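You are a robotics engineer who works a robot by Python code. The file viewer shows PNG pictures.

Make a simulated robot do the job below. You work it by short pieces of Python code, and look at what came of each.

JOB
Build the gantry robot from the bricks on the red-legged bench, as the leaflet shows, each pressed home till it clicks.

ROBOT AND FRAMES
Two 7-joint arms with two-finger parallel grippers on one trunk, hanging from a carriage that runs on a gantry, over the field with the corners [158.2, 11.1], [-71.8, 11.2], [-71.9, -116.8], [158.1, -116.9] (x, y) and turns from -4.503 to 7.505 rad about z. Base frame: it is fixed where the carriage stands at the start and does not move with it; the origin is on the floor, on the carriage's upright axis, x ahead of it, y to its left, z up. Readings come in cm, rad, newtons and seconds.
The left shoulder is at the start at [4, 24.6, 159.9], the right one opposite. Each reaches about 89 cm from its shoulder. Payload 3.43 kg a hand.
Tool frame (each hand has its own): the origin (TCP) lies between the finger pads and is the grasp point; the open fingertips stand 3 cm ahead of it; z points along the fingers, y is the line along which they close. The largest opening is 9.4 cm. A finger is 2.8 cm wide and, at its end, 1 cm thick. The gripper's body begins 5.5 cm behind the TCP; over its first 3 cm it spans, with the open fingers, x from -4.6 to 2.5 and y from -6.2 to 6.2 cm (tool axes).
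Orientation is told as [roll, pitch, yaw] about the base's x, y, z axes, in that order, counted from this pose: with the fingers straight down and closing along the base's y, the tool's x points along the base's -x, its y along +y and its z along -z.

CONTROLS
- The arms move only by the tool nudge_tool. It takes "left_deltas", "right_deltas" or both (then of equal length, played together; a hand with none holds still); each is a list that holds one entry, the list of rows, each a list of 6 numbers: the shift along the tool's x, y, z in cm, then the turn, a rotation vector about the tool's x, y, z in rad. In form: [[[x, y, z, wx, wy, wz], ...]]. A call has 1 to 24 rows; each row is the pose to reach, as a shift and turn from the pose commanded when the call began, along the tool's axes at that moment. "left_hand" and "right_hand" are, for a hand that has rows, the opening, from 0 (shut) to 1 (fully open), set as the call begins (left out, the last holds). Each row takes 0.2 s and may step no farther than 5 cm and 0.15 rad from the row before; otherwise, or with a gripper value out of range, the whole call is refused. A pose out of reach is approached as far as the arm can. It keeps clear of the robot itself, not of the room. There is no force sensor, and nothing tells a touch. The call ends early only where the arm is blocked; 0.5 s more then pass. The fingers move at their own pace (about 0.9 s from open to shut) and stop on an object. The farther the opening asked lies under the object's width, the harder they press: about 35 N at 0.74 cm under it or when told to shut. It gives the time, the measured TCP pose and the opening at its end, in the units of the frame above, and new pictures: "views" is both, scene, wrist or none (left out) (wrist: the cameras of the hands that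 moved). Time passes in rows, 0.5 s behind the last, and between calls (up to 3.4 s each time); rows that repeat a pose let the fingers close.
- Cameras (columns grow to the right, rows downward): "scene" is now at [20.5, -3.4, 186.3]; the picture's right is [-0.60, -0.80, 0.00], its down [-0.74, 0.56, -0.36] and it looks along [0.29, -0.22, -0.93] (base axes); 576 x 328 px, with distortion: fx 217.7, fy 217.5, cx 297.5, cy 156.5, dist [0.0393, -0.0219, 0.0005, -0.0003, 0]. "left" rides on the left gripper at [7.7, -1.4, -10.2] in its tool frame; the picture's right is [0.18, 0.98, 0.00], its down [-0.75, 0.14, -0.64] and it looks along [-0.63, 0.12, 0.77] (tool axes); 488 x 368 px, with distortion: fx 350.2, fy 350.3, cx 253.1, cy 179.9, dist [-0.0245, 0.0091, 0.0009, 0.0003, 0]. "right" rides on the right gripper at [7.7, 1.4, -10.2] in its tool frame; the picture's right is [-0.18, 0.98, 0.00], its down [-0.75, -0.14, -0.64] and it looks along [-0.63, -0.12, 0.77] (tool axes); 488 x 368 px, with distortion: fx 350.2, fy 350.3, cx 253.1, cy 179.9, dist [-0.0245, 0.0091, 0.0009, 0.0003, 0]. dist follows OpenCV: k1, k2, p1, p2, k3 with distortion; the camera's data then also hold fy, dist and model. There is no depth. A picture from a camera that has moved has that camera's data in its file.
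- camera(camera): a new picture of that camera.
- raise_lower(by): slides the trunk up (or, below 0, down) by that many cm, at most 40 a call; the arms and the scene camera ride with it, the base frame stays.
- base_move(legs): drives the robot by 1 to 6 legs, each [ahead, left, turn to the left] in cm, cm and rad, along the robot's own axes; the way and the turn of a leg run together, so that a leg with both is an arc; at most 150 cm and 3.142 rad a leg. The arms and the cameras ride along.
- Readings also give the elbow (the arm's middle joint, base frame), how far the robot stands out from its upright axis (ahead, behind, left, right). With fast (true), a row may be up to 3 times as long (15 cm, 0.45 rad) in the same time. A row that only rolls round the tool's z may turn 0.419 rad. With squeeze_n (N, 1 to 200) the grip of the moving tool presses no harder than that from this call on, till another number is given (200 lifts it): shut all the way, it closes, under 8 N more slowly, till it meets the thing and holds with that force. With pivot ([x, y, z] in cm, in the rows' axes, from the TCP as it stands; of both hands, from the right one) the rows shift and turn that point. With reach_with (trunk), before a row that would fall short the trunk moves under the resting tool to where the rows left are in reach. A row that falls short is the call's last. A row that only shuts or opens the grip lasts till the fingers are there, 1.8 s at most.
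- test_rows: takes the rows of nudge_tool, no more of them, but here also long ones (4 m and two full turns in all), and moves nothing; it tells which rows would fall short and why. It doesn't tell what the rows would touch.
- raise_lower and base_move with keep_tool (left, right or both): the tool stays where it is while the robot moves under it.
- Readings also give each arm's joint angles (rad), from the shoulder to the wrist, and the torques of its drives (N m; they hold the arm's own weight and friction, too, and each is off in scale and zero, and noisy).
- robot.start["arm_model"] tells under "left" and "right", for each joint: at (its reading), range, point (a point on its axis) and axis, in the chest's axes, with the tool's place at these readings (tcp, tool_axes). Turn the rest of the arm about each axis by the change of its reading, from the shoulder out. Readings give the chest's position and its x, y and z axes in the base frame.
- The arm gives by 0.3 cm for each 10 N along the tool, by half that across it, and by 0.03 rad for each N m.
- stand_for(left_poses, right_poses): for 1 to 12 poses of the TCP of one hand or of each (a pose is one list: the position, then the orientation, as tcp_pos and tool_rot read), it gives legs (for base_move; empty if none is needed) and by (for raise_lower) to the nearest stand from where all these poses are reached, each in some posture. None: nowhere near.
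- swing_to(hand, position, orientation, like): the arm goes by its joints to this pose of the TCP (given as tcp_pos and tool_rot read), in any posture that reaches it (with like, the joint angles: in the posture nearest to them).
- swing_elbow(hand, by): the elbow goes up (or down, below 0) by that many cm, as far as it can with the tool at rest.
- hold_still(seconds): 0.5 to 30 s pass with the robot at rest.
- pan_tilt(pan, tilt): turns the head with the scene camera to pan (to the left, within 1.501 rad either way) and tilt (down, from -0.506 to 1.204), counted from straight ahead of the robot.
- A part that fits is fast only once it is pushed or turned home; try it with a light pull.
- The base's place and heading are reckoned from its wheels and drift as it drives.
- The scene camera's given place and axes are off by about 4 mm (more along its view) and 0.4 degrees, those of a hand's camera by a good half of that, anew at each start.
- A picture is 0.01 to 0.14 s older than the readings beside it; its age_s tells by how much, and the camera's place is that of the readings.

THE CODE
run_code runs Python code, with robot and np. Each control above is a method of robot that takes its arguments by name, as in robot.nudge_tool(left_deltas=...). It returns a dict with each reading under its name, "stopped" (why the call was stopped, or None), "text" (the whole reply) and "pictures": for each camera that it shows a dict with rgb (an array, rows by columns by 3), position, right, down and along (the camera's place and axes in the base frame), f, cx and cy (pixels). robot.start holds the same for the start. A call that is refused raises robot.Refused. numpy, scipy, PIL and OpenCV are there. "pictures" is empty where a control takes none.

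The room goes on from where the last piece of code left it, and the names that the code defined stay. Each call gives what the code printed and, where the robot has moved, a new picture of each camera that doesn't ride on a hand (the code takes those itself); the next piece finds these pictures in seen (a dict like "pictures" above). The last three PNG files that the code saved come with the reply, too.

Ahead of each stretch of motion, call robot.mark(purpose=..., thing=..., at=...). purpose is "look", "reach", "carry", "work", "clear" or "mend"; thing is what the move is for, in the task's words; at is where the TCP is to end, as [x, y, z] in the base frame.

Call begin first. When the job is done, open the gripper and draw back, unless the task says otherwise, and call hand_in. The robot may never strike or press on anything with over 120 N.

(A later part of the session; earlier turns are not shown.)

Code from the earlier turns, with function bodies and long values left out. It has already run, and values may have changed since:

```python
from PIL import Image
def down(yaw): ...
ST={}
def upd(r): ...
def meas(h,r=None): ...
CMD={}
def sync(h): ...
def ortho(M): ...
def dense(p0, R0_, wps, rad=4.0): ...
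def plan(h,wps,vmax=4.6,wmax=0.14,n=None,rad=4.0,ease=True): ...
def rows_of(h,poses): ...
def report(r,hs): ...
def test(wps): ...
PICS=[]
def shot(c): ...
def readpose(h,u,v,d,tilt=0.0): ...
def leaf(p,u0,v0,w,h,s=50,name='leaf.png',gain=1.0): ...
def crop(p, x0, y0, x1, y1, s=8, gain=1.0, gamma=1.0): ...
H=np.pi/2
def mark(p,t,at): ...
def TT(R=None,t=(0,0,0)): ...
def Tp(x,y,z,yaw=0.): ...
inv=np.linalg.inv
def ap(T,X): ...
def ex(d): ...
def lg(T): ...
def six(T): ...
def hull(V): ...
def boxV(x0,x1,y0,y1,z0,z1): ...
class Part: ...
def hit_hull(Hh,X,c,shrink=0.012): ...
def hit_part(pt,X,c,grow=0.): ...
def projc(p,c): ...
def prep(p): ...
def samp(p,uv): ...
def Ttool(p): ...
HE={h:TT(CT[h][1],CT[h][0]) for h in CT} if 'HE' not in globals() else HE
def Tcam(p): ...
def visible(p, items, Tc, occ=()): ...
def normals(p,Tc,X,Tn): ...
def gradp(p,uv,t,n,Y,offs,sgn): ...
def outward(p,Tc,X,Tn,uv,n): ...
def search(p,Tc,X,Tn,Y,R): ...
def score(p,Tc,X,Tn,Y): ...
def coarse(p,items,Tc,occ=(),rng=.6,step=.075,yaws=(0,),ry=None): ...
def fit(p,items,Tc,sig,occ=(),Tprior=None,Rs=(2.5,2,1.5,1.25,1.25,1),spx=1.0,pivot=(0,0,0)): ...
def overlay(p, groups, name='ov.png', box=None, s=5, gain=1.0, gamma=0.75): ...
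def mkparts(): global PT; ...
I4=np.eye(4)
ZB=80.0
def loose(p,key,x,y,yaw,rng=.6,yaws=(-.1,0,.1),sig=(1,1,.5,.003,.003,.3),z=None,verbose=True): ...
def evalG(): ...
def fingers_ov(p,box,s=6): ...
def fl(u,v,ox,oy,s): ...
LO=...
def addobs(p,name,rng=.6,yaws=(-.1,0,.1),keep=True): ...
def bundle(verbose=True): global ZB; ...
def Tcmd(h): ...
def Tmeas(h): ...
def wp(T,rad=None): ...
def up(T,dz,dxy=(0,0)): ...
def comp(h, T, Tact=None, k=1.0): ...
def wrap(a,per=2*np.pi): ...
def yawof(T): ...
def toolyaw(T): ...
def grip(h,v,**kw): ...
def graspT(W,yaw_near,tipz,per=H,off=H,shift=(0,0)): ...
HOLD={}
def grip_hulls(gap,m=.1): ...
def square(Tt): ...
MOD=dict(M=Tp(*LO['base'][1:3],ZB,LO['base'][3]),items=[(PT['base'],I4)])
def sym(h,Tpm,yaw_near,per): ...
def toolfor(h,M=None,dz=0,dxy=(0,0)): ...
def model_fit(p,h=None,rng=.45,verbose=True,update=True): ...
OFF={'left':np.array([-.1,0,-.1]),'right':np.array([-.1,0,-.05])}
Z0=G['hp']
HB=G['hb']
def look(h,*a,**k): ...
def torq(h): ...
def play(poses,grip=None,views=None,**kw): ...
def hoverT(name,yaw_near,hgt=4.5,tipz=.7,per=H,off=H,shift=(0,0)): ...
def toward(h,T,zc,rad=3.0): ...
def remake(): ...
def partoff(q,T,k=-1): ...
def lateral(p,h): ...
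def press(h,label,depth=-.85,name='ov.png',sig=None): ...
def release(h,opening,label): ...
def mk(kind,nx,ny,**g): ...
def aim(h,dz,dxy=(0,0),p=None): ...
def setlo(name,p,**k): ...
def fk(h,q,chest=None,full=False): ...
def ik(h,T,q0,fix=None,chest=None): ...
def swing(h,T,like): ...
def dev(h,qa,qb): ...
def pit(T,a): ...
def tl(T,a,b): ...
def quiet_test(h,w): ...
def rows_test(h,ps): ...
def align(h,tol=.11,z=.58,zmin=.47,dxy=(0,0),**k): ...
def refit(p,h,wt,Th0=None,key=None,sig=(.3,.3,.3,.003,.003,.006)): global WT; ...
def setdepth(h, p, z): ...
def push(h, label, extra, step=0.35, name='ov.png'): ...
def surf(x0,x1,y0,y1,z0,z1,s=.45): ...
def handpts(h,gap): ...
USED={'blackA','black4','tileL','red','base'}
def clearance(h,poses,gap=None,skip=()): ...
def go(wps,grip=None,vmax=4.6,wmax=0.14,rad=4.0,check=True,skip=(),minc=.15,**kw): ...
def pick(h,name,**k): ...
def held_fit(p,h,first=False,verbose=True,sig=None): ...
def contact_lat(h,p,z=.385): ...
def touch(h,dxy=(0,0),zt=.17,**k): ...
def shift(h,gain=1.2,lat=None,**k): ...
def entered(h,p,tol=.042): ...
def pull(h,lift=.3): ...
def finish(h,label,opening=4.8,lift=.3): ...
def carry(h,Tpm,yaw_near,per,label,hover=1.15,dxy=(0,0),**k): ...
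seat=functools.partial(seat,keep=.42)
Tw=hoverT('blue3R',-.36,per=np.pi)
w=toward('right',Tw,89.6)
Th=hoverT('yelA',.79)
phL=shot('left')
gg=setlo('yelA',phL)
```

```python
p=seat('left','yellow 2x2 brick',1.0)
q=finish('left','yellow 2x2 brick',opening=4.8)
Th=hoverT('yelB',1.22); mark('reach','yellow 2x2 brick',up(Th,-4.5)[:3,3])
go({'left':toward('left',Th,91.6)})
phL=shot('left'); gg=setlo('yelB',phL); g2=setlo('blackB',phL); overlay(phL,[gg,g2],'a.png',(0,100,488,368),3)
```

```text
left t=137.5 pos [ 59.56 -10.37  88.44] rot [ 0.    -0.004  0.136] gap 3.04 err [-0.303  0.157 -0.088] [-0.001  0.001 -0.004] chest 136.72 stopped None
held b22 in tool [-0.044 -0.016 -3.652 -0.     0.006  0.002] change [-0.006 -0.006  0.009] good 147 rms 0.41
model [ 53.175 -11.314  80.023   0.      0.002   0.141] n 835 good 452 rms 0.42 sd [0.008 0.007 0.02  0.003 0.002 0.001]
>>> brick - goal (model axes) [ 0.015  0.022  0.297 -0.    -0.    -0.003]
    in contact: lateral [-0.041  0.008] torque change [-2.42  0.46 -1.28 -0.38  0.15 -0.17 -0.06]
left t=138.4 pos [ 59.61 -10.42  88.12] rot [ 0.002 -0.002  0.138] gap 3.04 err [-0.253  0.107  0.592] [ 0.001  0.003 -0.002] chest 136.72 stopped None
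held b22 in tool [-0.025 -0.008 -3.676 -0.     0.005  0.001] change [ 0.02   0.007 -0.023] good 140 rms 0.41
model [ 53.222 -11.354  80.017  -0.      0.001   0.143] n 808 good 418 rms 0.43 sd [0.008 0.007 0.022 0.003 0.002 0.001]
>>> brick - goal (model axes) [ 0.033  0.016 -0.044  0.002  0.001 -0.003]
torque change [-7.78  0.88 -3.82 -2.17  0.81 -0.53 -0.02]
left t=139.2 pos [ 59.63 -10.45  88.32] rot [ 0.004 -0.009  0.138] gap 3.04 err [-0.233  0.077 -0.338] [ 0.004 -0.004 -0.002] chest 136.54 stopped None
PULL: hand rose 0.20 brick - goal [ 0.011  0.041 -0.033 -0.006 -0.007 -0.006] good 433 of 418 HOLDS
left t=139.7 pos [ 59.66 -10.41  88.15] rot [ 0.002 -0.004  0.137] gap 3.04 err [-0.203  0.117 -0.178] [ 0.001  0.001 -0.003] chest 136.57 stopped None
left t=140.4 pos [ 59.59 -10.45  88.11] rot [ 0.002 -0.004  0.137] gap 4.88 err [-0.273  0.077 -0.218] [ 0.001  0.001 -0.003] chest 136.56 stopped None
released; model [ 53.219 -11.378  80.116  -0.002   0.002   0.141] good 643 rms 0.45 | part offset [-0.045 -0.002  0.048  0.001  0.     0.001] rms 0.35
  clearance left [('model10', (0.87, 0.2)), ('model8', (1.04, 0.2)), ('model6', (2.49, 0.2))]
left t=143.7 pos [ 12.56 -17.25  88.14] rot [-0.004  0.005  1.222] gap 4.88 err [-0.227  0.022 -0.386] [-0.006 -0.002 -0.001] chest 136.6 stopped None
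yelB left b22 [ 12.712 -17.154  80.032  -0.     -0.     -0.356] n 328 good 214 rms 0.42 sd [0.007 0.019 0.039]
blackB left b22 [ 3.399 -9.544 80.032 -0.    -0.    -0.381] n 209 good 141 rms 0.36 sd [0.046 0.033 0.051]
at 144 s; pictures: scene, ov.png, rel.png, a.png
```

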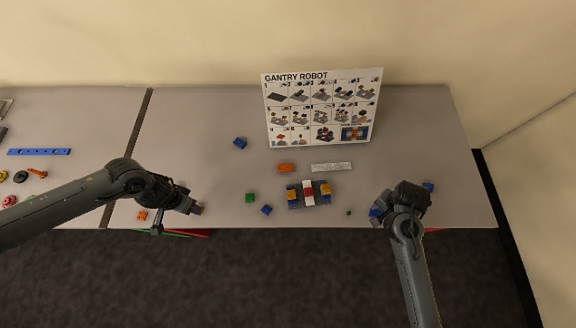

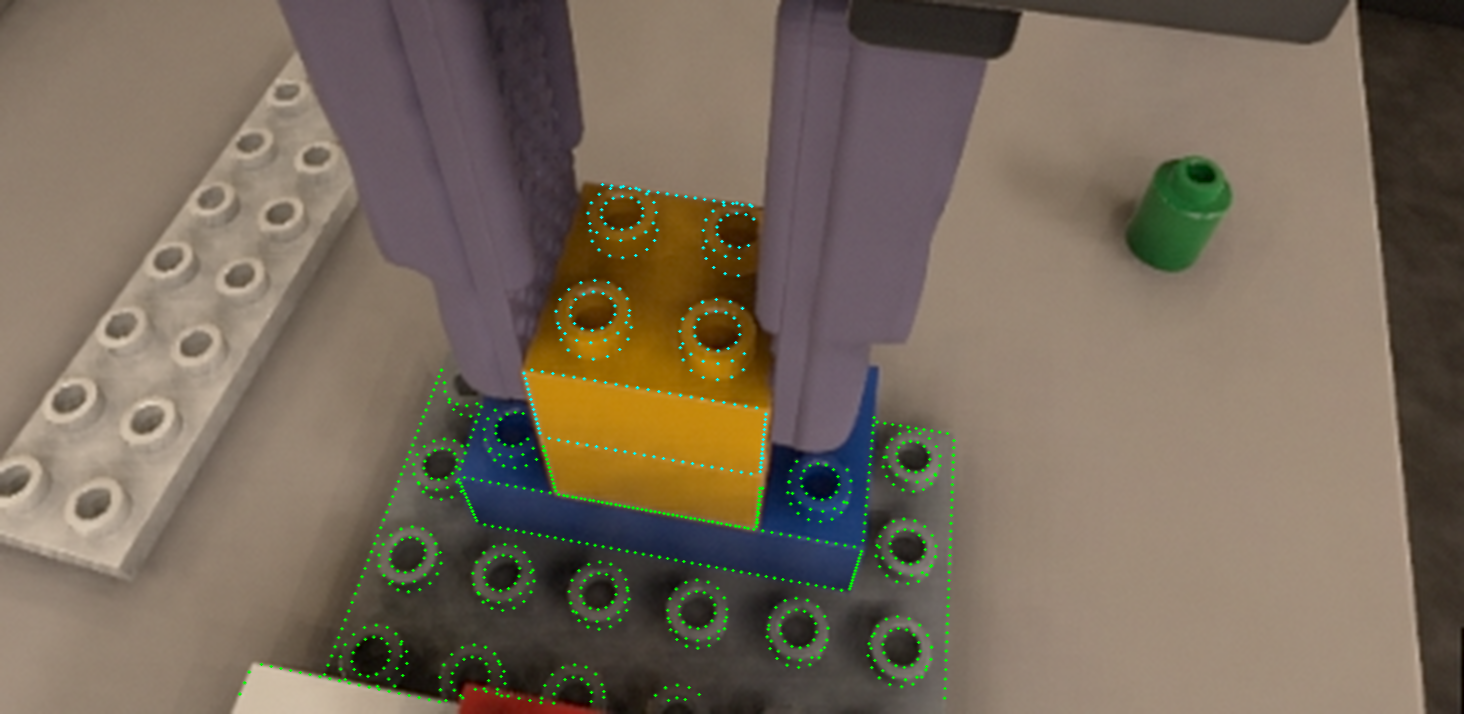

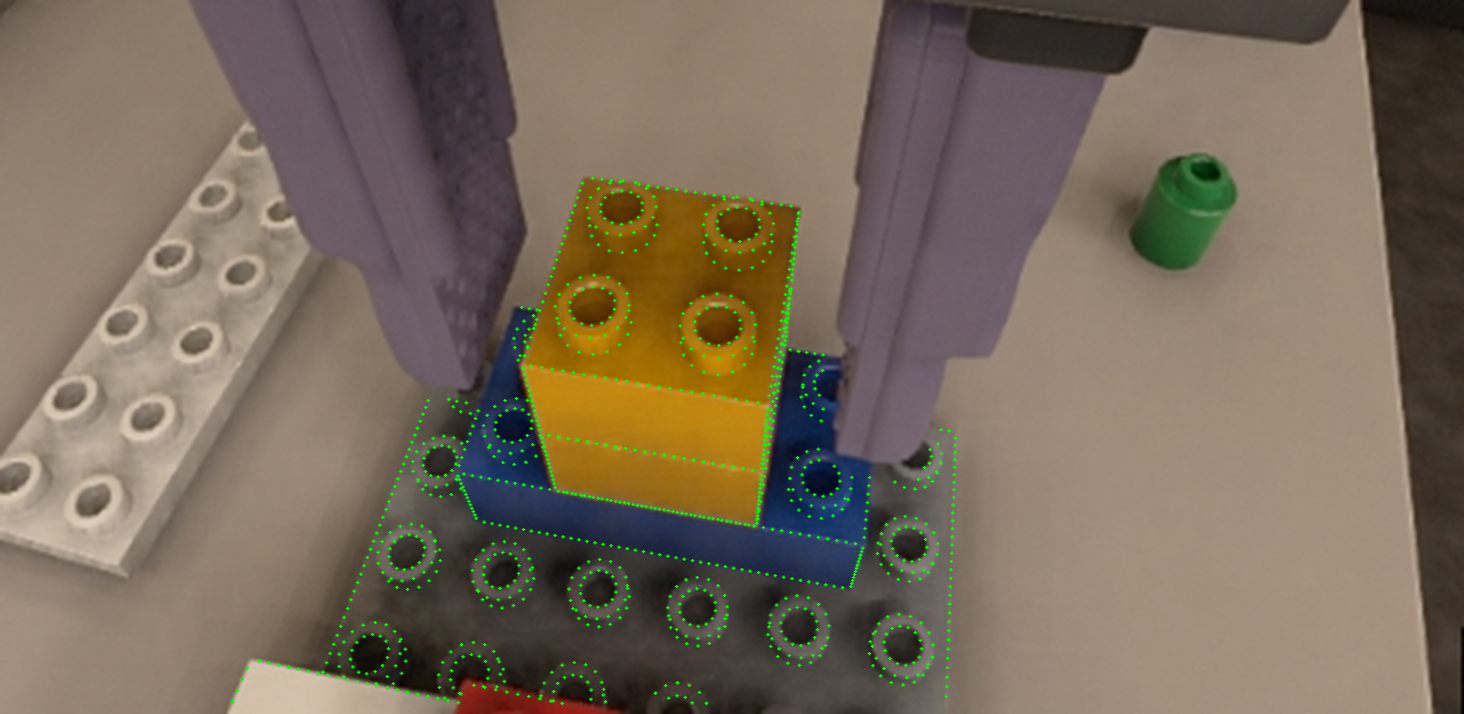

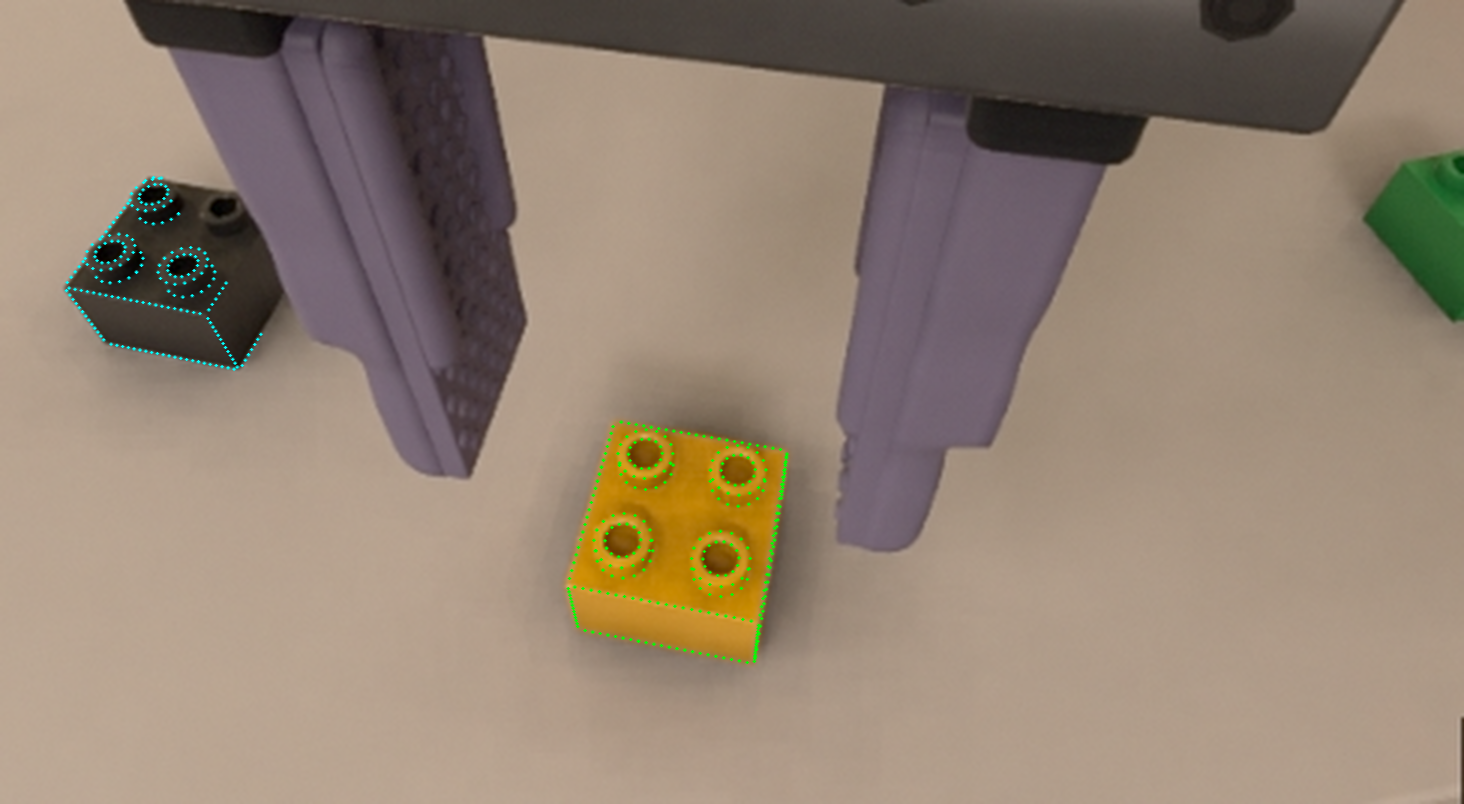

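```python
q=pick('left','yelB',p=phL,label='yellow 2x2 brick')
carry('left',Tp(-6.4,0,Z0+2*HB),H,H,'yellow 2x2 brick',zc=90.6)
p=look('left',rng=.6); print(ST['r']['left_joint angles'])
```

```text
left b22 [ 12.712 -17.155  80.033  -0.     -0.     -0.356] n 328 good 216 rms 0.42 sd [0.007 0.019 0.039]
  clearance left [('yelB', (0.86, 1.4)), ('blackB', (5.58, 2.0))]
left t=144.7 pos [ 12.59 -17.27  83.85] rot [0.    0.002 1.211] gap 4.88 err [-0.35  -0.094 -0.268] [-0.002  0.001 -0.005] chest 136.8 stopped None
at grasp, error [-0.122 -0.115  0.117]
left t=146.0 pos [ 12.6  -17.23  83.77] rot [0.    0.002 1.213] gap 3.05 err [-0.34  -0.054 -0.348] [-0.002  0.001 -0.003] chest 136.8 stopped None
held b22 in tool [ 0.103 -0.012 -3.739  0.002  0.    -1.572] change [ 0.012  0.04  -0.02 ] good 153 rms 0.35
brick in world [ 12.644 -17.145  80.031  -0.      0.     -0.359]
  clearance left [('model9', (0.75, 11.0)), ('model7', (2.67, 11.0)), ('model4', (2.69, 11.0))]
left t=148.6 pos [ 47.03 -12.62  89.58] rot [0.002 0.006 1.709] gap 3.05 err [-0.094 -0.209 -0.115] [-0.004  0.002 -0.003] chest 137.02 stopped None
held b22 in tool [ 0.084 -0.009 -3.724  0.001  0.    -1.572] change [-0.002 -0.019  0.014] good 159 rms 0.33
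model [ 53.37  -11.551  80.086  -0.003  -0.002   0.146] n 1592 good 921 rms 0.39 sd [0.005 0.007 0.01  0.001 0.001 0.001]
>>> brick - goal (model axes) [-0.012 -0.09   1.304 -0.002  0.005 -0.009]
[1.178, 0.218, -1.7, 1.473, -1.318, -0.354, 2.939]
at 149 s; pictures: scene, held.png, ov.png
```

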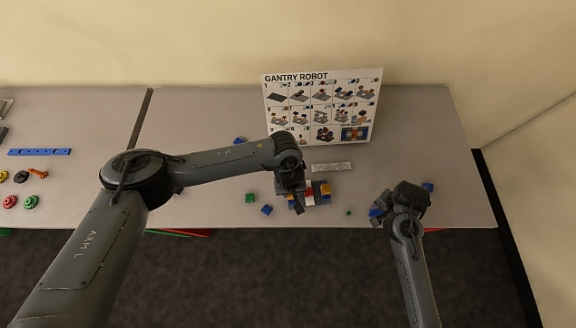

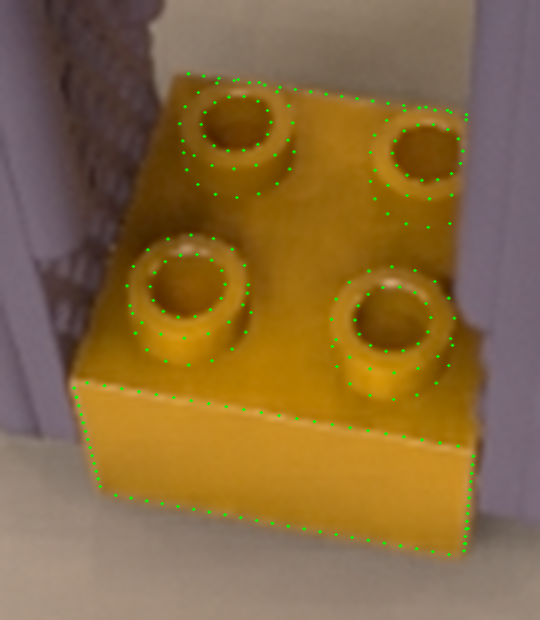

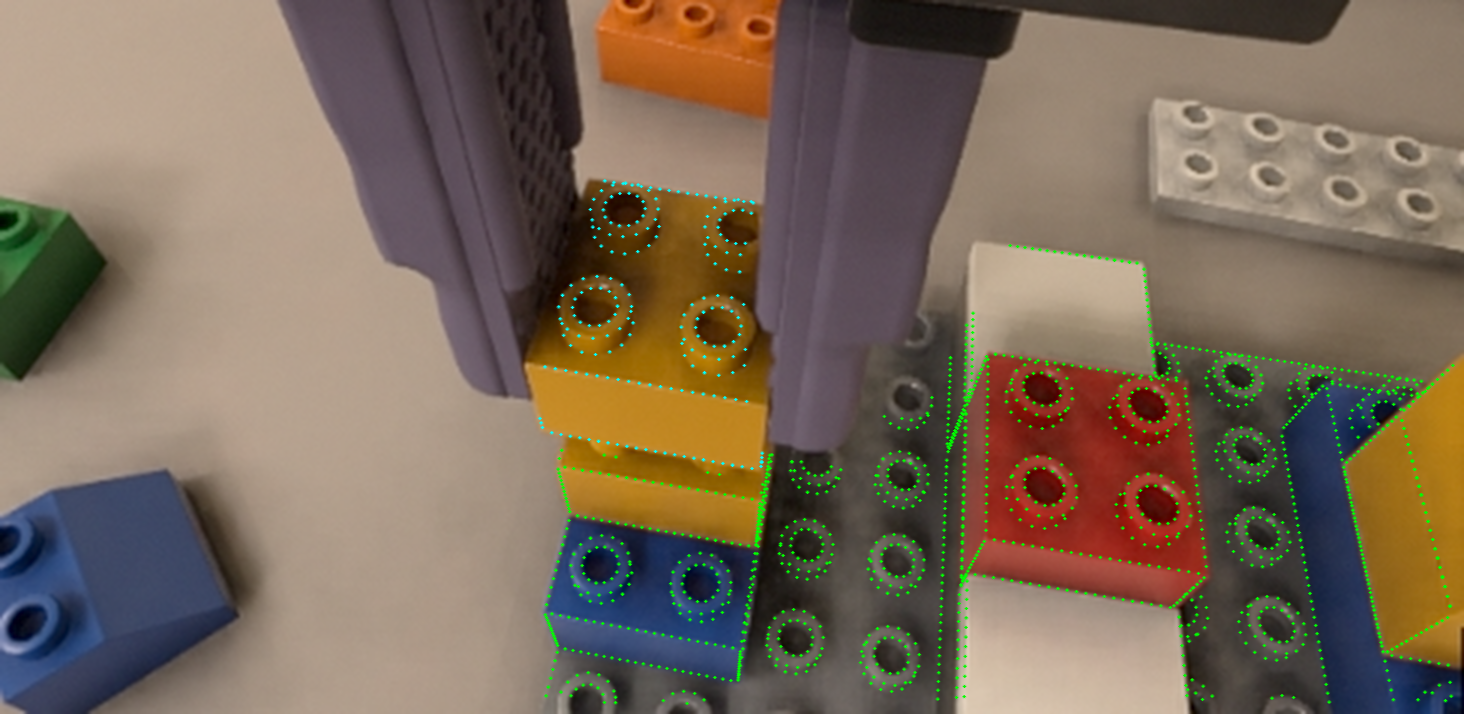

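```python
ph_slope=p
p=seat('left','yellow 2x2 brick',1.0)
q=finish('left','yellow 2x2 brick',opening=4.8)
gg=setlo('slopeL',ph_slope); overlay(ph_slope,[gg],'a.png',s=6)
Th=hoverT('blue3L',-.58,per=np.pi); w=toward('left',Th,91.4)
print(quiet_test('left',w)); print(quiet_test('left',w+[wp(up(Th,-4.4))]))
qq,e=ik('left',up(Th,-4.5),np.array([1.3,.3,-1.8,.4,-1.0,0,0.])); print(qq,e)
```

```text
left t=149.4 pos [ 46.96 -12.4   88.65] rot [0.    0.008 1.717] gap 3.05 err [-0.168 -0.044  0.09 ] [-0.006 -0.001 -0.004] chest 137.03 stopped None
held b22 in tool [ 0.077 -0.013 -3.714  0.001 -0.    -1.572] change [ 0.003 -0.007  0.01 ] good 162 rms 0.31
model [ 53.294 -11.442  80.103  -0.005  -0.001   0.144] n 1503 good 880 rms 0.39 sd [0.004 0.006 0.01  0.001 0.001 0.001]
>>> brick - goal (model axes) [ 0.013 -0.012  0.361 -0.003  0.001  0.001]
    in contact: lateral [ 0.017 -0.027] torque change [-3.1   0.68 -2.01 -2.05  0.05 -0.28 -0.12]
left t=150.4 pos [ 47.07 -12.4   88.27] rot [-0.001  0.002  1.714] gap 3.05 err [-0.058 -0.044  0.71 ] [-0.    -0.001 -0.007] chest 137.04 stopped None
held b22 in tool [ 0.092 -0.01  -3.73   0.002 -0.    -1.571] change [-0.002  0.015 -0.016] good 153 rms 0.28
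model [ 53.399 -11.412  80.05   -0.002  -0.002   0.144] n 1456 good 844 rms 0.39 sd [0.004 0.006 0.01  0.001 0.001 0.001]
>>> brick - goal (model axes) [ 0.016  0.007  0.02   0.001  0.001 -0.001]
torque change [-5.73  1.22 -2.8  -3.36  0.78 -0.62  0.41]
left t=151.2 pos [ 47.07 -12.32  88.44] rot [0.003 0.005 1.722] gap 3.05 err [-0.058  0.036 -0.25 ] [-0.004  0.003  0.001] chest 136.99 stopped None
PULL: hand rose 0.17 brick - goal [ 0.016  0.002  0.029  0.003 -0.     0.001] good 842 of 844 HOLDS
left t=151.6 pos [ 46.83 -12.39  88.23] rot [0.    0.003 1.722] gap 3.05 err [-0.298 -0.034 -0.13 ] [-0.001 -0.     0.001] chest 137.02 stopped None
left t=152.6 pos [ 46.95 -12.31  88.04] rot [0.    0.003 1.722] gap 4.84 err [-0.178  0.046 -0.32 ] [-0.001 -0.     0.001] chest 137.01 stopped None
released; model [ 53.275 -11.293  80.017  -0.003   0.001   0.149] good 1041 rms 0.41 | part offset [ 0.024 -0.002  0.028 -0.    -0.    -0.001] rms 0.26
slopeL left slope [ 38.009 -17.45   80.091   0.     -0.      0.962] n 186 good 98 rms 0.40 sd [0.015 0.031 0.05 ]
('every row is in reach', 20)
('left hand would fall short: row 20, 21 (row 20: joint 3 at its end (1 is at the shoulder); short by 1.3 cm and 0.0 rad; another posture of the arm reaches the last pose; with reach_with the robot looks for a place from which the rows are in reach)', 21)
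[ 1.206  0.005 -2.566  0.266 -0.722  0.715  0.225] 1.0043802117301392
at 153 s; pictures: scene, ov.png, rel.png, a.png
```

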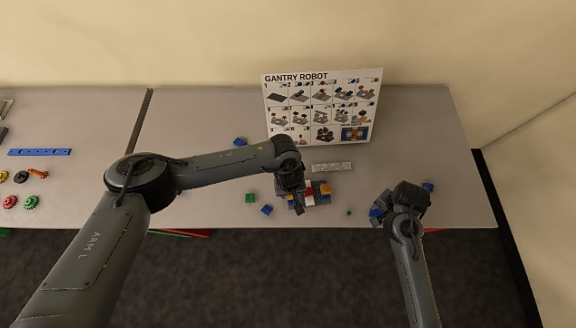

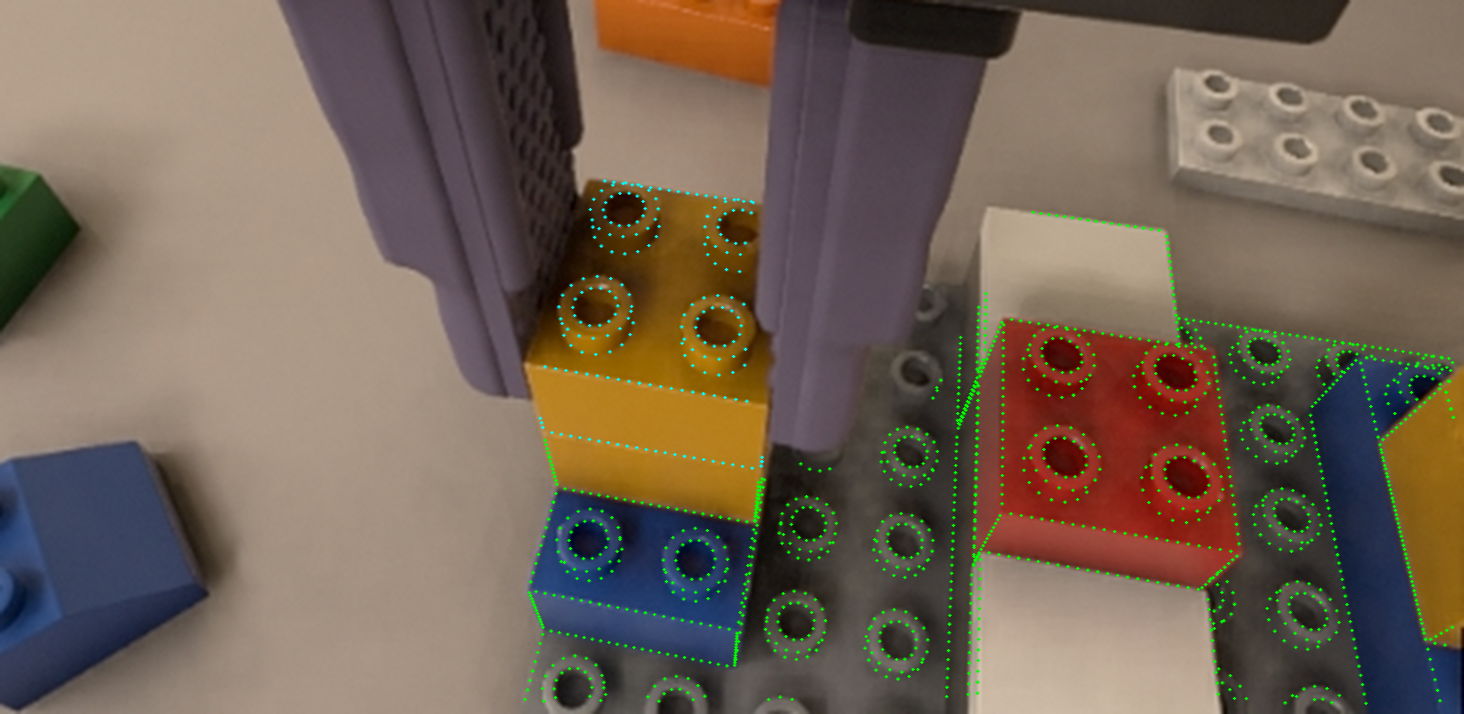

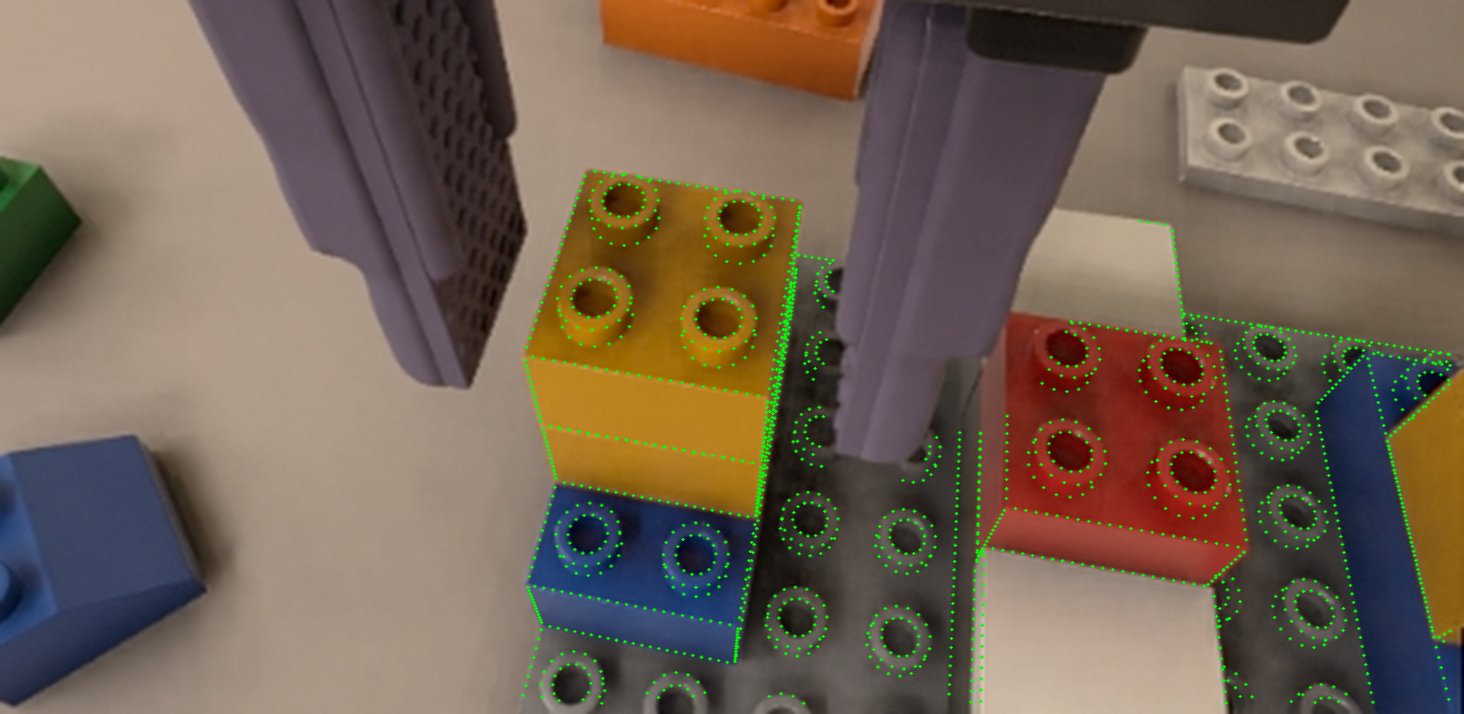

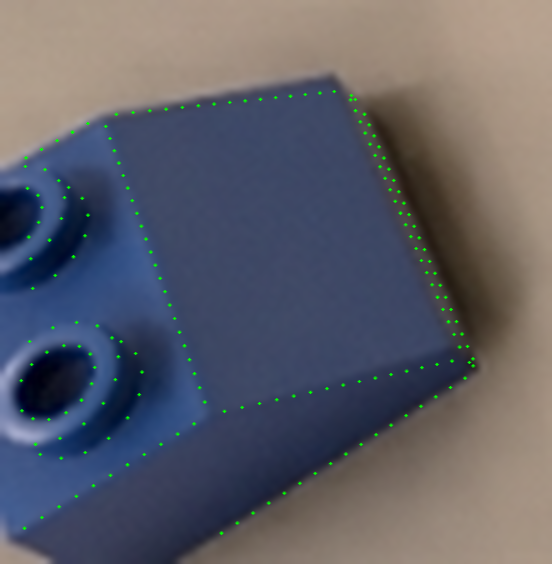

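```python
ThL=hoverT('blue3L',-.58,hgt=5.2,per=np.pi); ThR=hoverT('blue3R',-.36,hgt=5.2,per=np.pi)
mark('reach','blue 2x3 bricks',up(ThL,-5.2)[:3,3])
go({'left':toward('left',ThL,91.4),'right':toward('right',ThR,0)},grip={'right':4.8/9.4})
print(ST['r']['left_joint angles'],ST['r']['right_joint angles'])
phL=shot('left'); gg=setlo('blue3L',phL); overlay(phL,[gg],'a.png',(0,100,488,368),3)
phR=shot('right'); gg=setlo('blue3R',phR); overlay(phR,[gg],'b.png',(0,100,488,368),3)
for h,n,p_ in [('left','blue3L',phL),('right','blue3R',phR)]:
    k,x,y,a=LO[n]; A=Ttool(p_); Tg=graspT(Tp(x,y,ZB,a),toolyaw(A),.7,np.pi); print(h,'to go',Tg[:3,3]-A[:3,3],wrap(toolyaw(Tg)-toolyaw(A)),'in tool',A[:3,:3].T@(Tg[:3,3]-A[:3,3]))
```

```text
clearance left [('model11', (0.58, 0.8)), ('model9', (0.96, 0.2)), ('model4', (1.58, 0.2))]
  clearance right [('blue3R', (2.89, 0.2)), ('round', (6.63, 0.2))]
left t=157.1 pos [25.03 10.33 89.06] rot [-0.003 -0.004 -0.581] gap 4.84 err [-0.37   0.082 -0.166] [-0.005 -0.002 -0.004] chest 136.61 stopped None
right t=157.1 pos [ 78.14 -18.95  89.21] rot [ 0.001  0.    -0.356] gap 4.86 err [-0.177 -0.346  0.244] [ 0.001 -0.     0.001] chest 136.61 stopped None
[1.339, 0.061, -2.391, 0.405, -0.927, 0.614, 0.07] [-0.166, 0.253, -0.216, 1.984, 0.831, -1.852, 1.379]
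blue3L left b23 [24.866 10.611 80.159  0.    -0.001  0.993] n 439 good 289 rms 0.38 sd [0.007 0.015 0.032]
blue3R right b23 [ 78.076 -18.794  80.208  -0.     -0.      1.213] n 401 good 267 rms 0.38 sd [0.007 0.015 0.034]
left to go [-0.164  0.281 -5.294] 0.0030184260015824194 in tool [0.313 0.16  5.293]
right to go [-0.064  0.156 -5.444] -0.0015117470187373527 in tool [0.114 0.119 5.444]
at 157 s; pictures: scene, a.png, b.png
```

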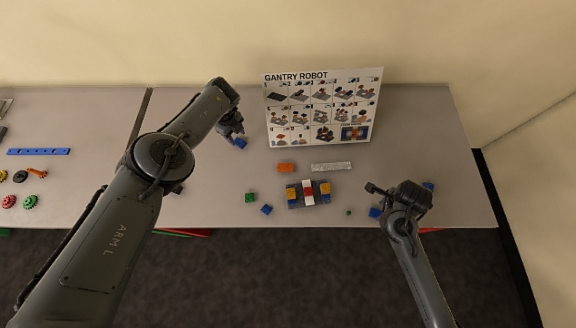

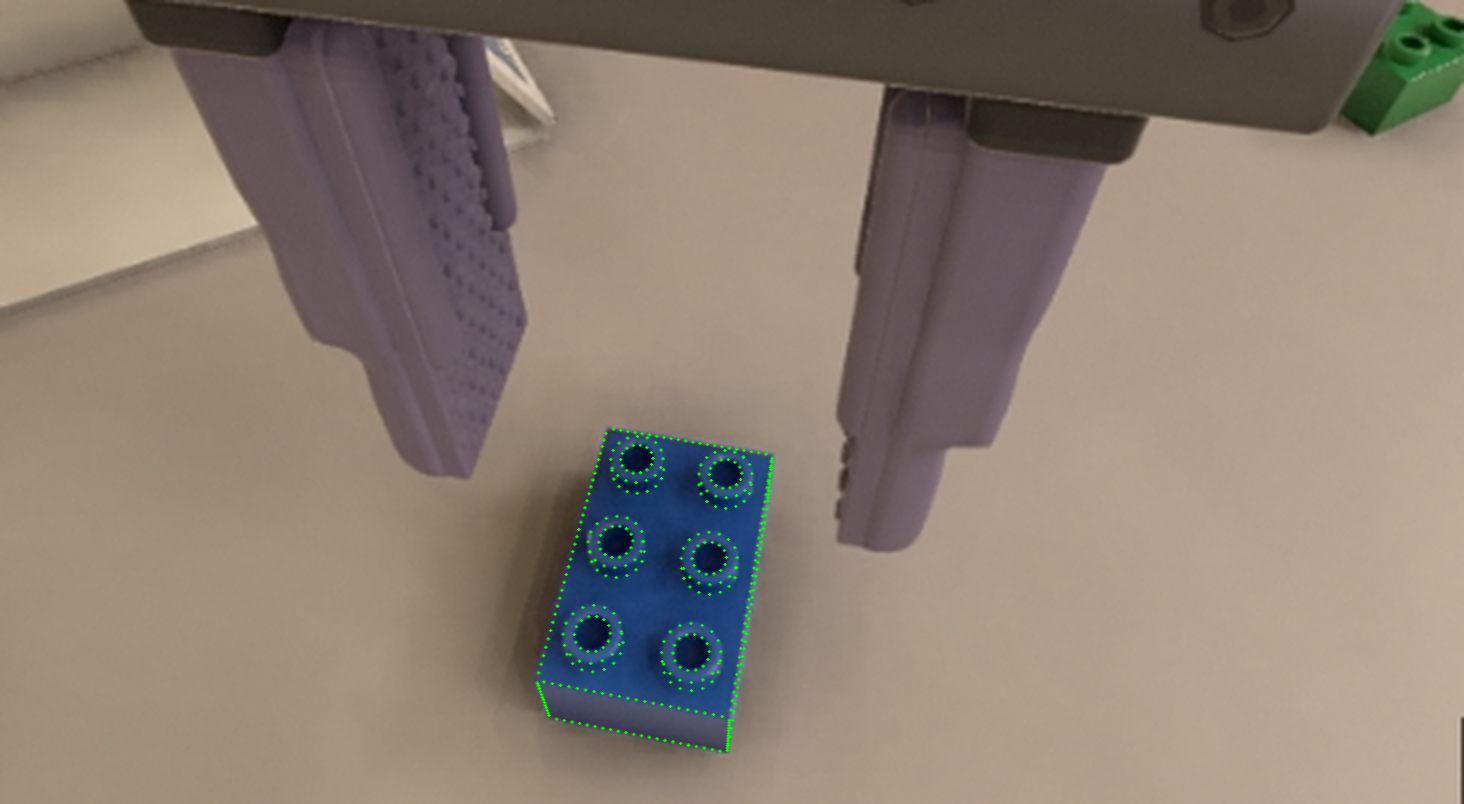

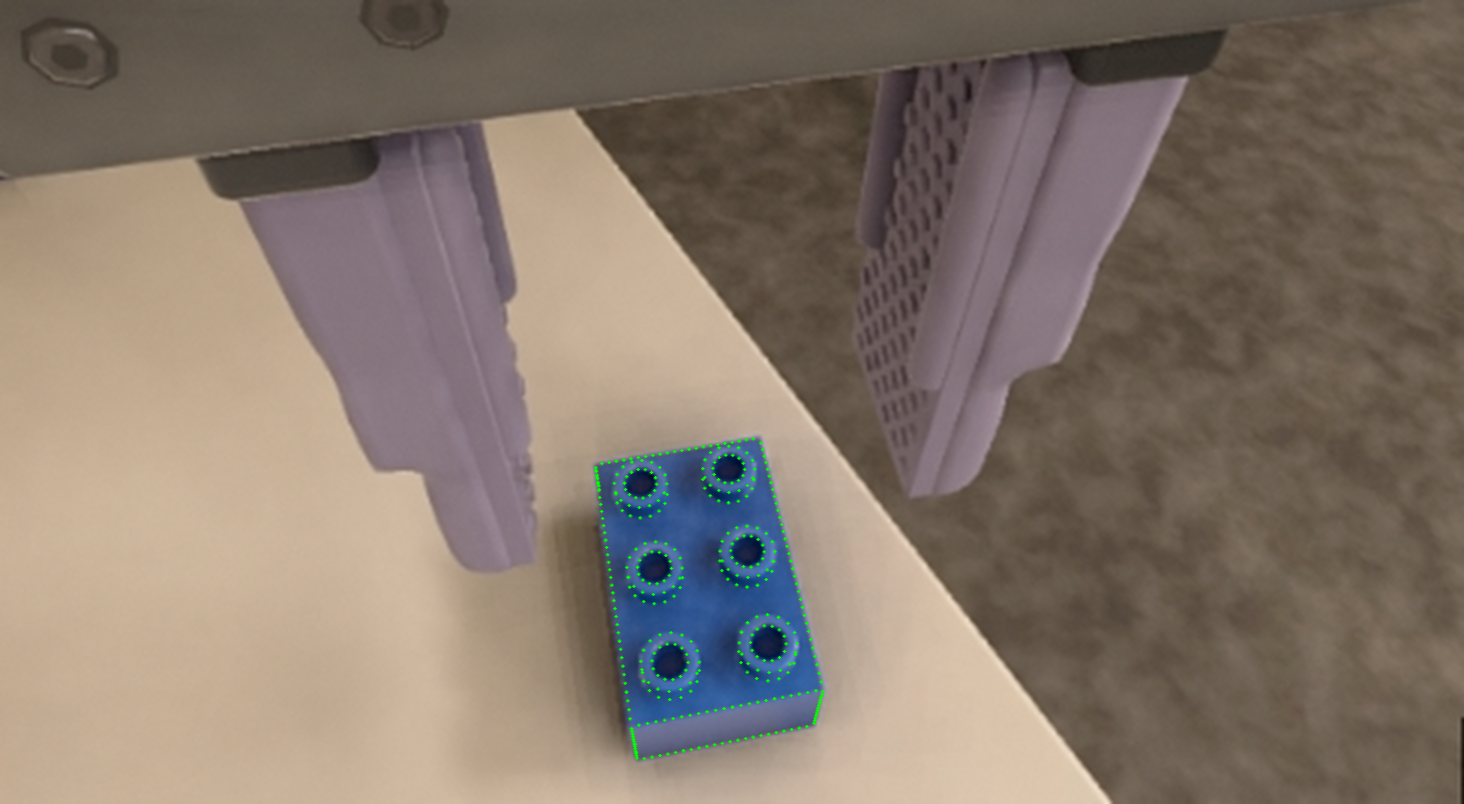

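```python
TG={}; WW={}
for h,n,p_,sx in [('left','blue3L',phL,.6),('right','blue3R',phR,-.6)]:
    k,x,y,a=LO[n]; A=Ttool(p_); WW[h]=Tp(x,y,ZB,a); TG[h]=graspT(WW[h],toolyaw(A),.7,np.pi)@TT(None,(sx,0,0))
ps={}
for h,p_ in [('left',phL),('right',phR)]:
    d=TG[h][:3,3]-Ttool(p_)[:3,3]; ps[h]=[wp(up(Tcmd(h),0,d[:2]*.6)),wp(up(Tcmd(h),0,d[:2]))]
print(robot.test_rows(**{h+'_deltas':[rows_of(h,v)] for h,v in ps.items()})['text'])
play(ps)
r=upd(robot.raise_lower(by=-5.25))
for h in CMD: CMD[h]=(CMD[h][0]+[0,0,-5.25],CMD[h][1])
report(r,['left','right'])
for h in TG: print(h,'grasp error in tool',TG[h][:3,:3].T@(Tmeas(h)[:3,3]-TG[h][:3,3]))
assert all(np.abs(Tmeas(h)[:3,3]-TG[h][:3,3]).max()<.4 for h in TG)
play({h:[CMD[h]] for h in TG},{'left':0,'right':0})
ims=[]
for h,n in [('left','blue3L'),('right','blue3R')]:
    T0=square(inv(Tmeas(h))@WW[h]); HOLD[h]=dict(key='b23',name=n,T=T0,T0=T0); USED.add(n); q=shot(h); T=held_fit(q,h,True)
    ims.append(overlay(q,[([(PT['b23'],I4)],T,())],None,(160,130,320,340),4))
Image.fromarray(np.hstack(ims)).save('held.png')
```

```text
every row is in reach
left t=157.7 pos [24.64 10.79 88.96] rot [-0.003 -0.004 -0.58 ] gap 4.84 err [-0.093 -0.066 -0.266] [-0.005 -0.002 -0.003] chest 136.6 stopped None
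right t=157.7 pos [ 78.59 -18.77  89.21] rot [-0.001  0.    -0.359] gap 4.86 err [-0.225 -0.112  0.244] [-0.001  0.    -0.002] chest 136.6 stopped None
left t=158.9 pos [24.54 10.88 83.9 ] rot [-0.003 -0.002 -0.58 ] gap 4.84 err [-0.193  0.024 -0.076] [-0.004 -0.    -0.003] chest 131.58 stopped None
right t=158.9 pos [ 78.64 -18.95  83.79] rot [ 0.     0.    -0.356] gap 4.86 err [-0.175 -0.292  0.074] [0.    0.    0.001] chest 131.58 stopped None
left grasp error in tool [-0.18   0.048 -0.134]
right grasp error in tool [ 0.017  0.051 -0.024]
left t=160.2 pos [24.56 10.83 83.87] rot [-0.003 -0.002 -0.58 ] gap 3.04 err [-0.173 -0.026 -0.106] [-0.004 -0.    -0.003] chest 131.58 stopped None
right t=160.2 pos [ 78.65 -18.99  83.79] rot [ 0.001  0.002 -0.359] gap 3.04 err [-0.165 -0.332  0.074] [ 0.002  0.002 -0.002] chest 131.58 stopped None
held b23 in tool [ 0.648 -0.018 -3.662  0.003 -0.001  1.57 ] change [-0.018 -0.28   0.144] good 196 rms 0.33
held b23 in tool [-0.614  0.045 -3.67  -0.001 -0.     1.568] change [0.045 0.015 0.055] good 223 rms 0.31
at 160 s; pictures: scene, held.png
```

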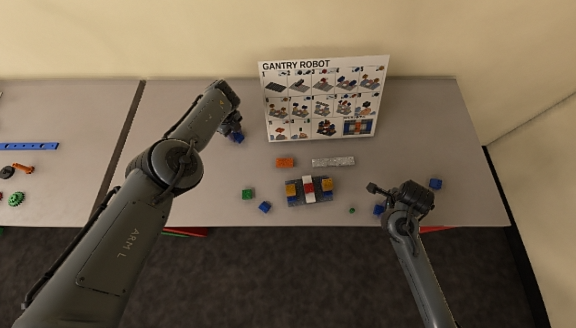

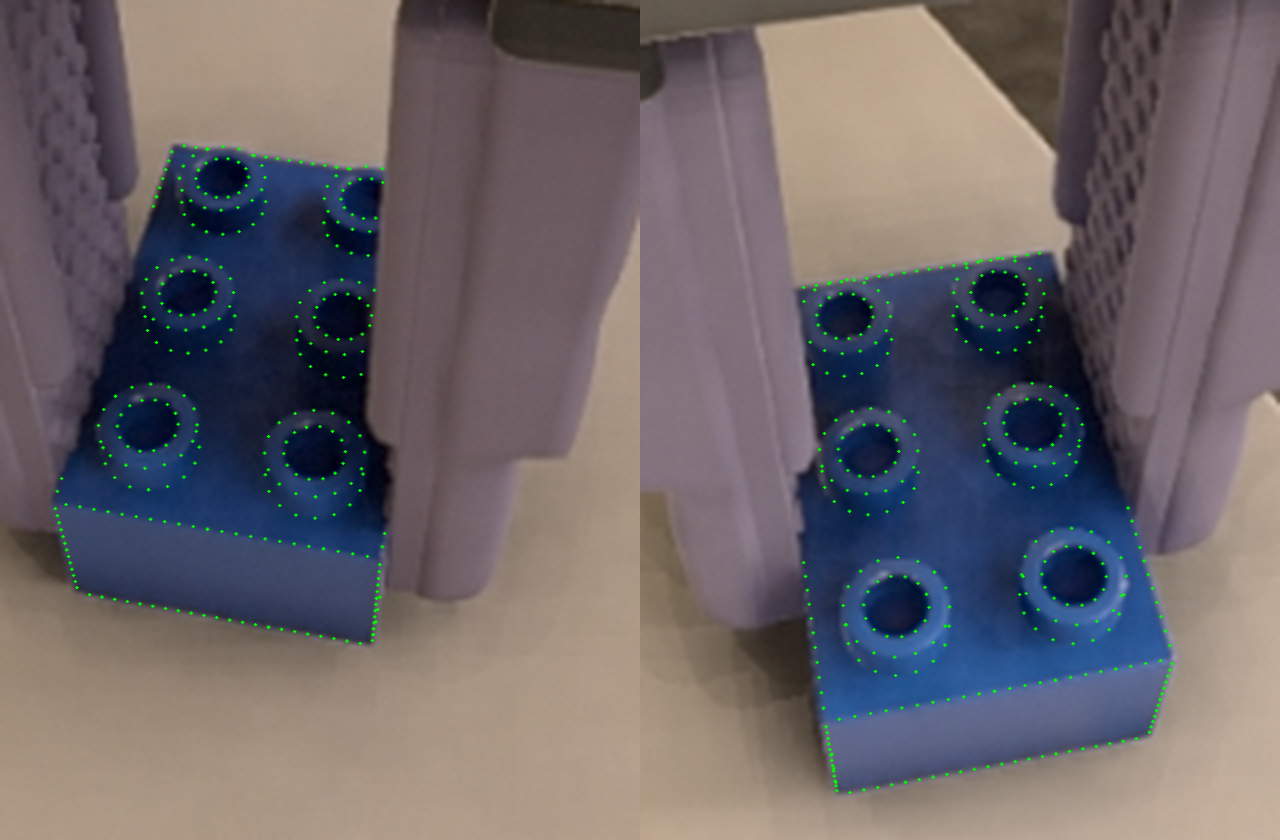

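```python
for h in HOLD: HOLD[h]['T0']=square(HOLD[h]['T'])
mark('carry','blue 2x3 bricks',[58.9,-10.5,90.2])
r=upd(robot.raise_lower(by=10.3))
for h in CMD: CMD[h]=(CMD[h][0]+[0,0,10.3],CMD[h][1])
report(r,['left','right'])
def carry2(h,Tpm,yaw_near,per,label,hover=1.15,dxy=(0,0),via=(),above=1.6,other=None,ogrip=None):
    # from a pose that is already high
    HOLD[h]['dxy']=np.array(dxy,float); HOLD[h]['goal']=sym(h,Tpm,yaw_near,per); Tg=up(toolfor(h,dz=hover,dxy=dxy),-OFF[h][2],-OFF[h][:2])
    mark('carry',label,toolfor(h)[:3,3]); w={h:list(via)+[wp(up(Tg,above),1.5),wp(Tg)]}; w.update(other or {})
    return go(w,grip=ogrip)
OFF['right']=np.array([-.24,-.28,.03])
carry2('right',Tp(5.6,0,Z0+3*HB,H),.14,np.pi,'blue 2x3 brick')
p=look('right',rng=.6); print(ST['r']['right_joint angles'])
```

```text
left t=162.0 pos [24.53 11.01 94.01] rot [-0.003 -0.004 -0.58 ] gap 3.04 err [-0.203  0.154 -0.266] [-0.005 -0.002 -0.003] chest 141.61 stopped None
right t=162.0 pos [ 78.59 -18.9   94.06] rot [ 0.001  0.    -0.359] gap 3.04 err [-0.225 -0.242  0.044] [ 0.001 -0.    -0.002] chest 141.61 stopped None
  clearance right [('model10', (0.75, 7.0)), ('model8', (2.67, 7.0)), ('model4', (3.16, 7.0))]
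right t=163.7 pos [ 59.26 -10.4   91.29] rot [-0.003  0.007  0.157] gap 3.04 err [-0.411 -0.269  0.035] [-0.004  0.005  0.005] chest 141.62 stopped None
held b23 in tool [-0.61   0.043 -3.679 -0.001 -0.     1.567] change [-0.002 -0.004 -0.009] good 224 rms 0.37
model [ 53.018 -11.21   80.155  -0.      0.001   0.147] n 607 good 343 rms 0.37 sd [0.01  0.009 0.032 0.003 0.003 0.002]
>>> brick - goal (model axes) [ 0.052 -0.088  1.063 -0.003  0.005  0.007]
[0.141, 0.016, -0.524, 1.585, 0.611, -1.728, 1.33]
at 164 s; pictures: scene, ov.png
```

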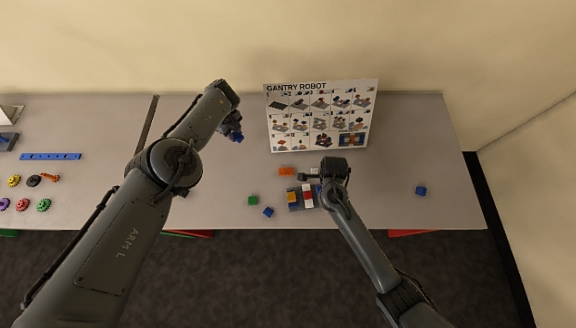

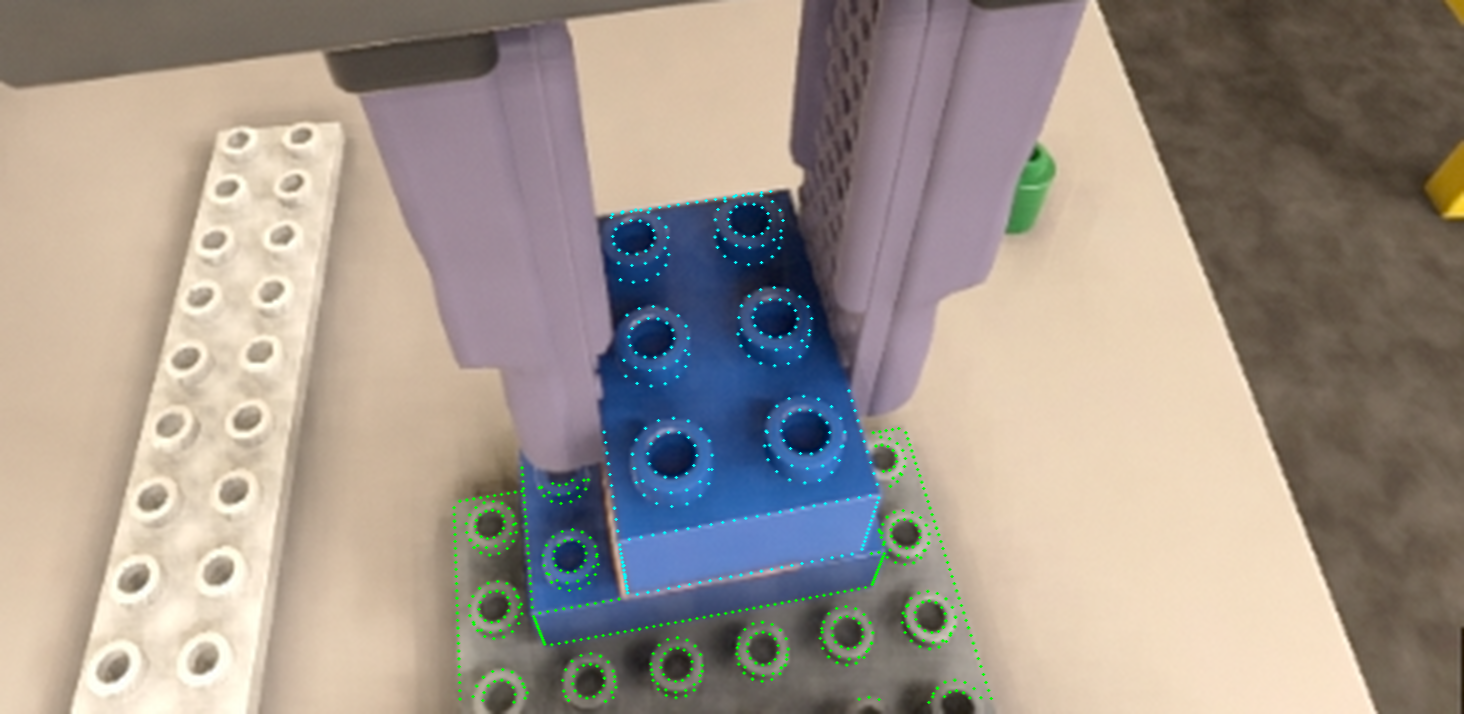

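```python
for h in ('left','right'):
    E=[]
    for q_ in PICS:
        if q_.get('cam')==h and 'minf' in q_ and q_['minf']['good']>480 and q_['minf']['sd'][3:5].max()<.0022:
            W=Tcam(q_)@q_['Tm']; n=W[:3,2]; rv=np.cross(n,[0,0,1.]); E.append(Ttool(q_)[:3,:3].T@rv)
    E=np.array(E); m=E.mean(0)*1.12; m[2]=0; print(h,len(E),m*1000,E.std(0)*1000)
    Pv=TT(None,(0,0,3.)); D=Pv@ex(np.r_[0,0,0,m])@inv(Pv); HE[h]=D@HE[h]
    if HOLD.get(h): HOLD[h]['T0']=square(D@HOLD[h]['T0']); HOLD[h]['T']=D@HOLD[h]['T']
def model_fit(p,h=None,rng=.45,verbose=True,update=True):
    occ=[(PT[HOLD[h]['key']],inv(HE[h])@HOLD[h]['T'])] if h and HOLD.get(h) else []
    T0=inv(Tcam(p))@MOD['M']; p['margin']=.12
    T=coarse(p,MOD['items'],T0,occ,rng,.075) if rng else T0
    T,inf=fit(p,MOD['items'],T,(.4,.4,.12,.002,.002,.03),occ,Tprior=T0)
    W=Tcam(p)@T
    if verbose: print('model',six(W),'n',inf['n'],'good %.0f rms %.2f'%(inf['good'],inf['rms']),'sd',inf['sd'])
    p['Tm']=T; p['minf']=inf
    return T,occ,W
p=look('right',None,rng=.3); setlo('white',p,yaws=(0,),rng=.5)
```

```text
left 24 [-1.485 -2.562  0.   ] [0.967 1.02  0.009]
right 20 [-5.506 -1.053  0.   ] [1.413 0.845 0.011]
held b23 in tool [-0.611  0.037 -3.677 -0.002 -0.001  1.567] change [-0.01   0.002  0.003] good 230 rms 0.37
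model [ 53.023 -11.159  80.143   0.      0.      0.145] n 606 good 345 rms 0.35 sd [0.009 0.009 0.028 0.002 0.002 0.002]
>>> brick - goal (model axes) [ 0.044 -0.132  1.075 -0.003  0.005  0.007]
white right p210 [62.702  0.035 80.166  0.    -0.001  1.642] n 908 good 571 rms 0.33 sd [0.014 0.017 0.029]
at 164 s; pictures: none, as the robot has not moved
```

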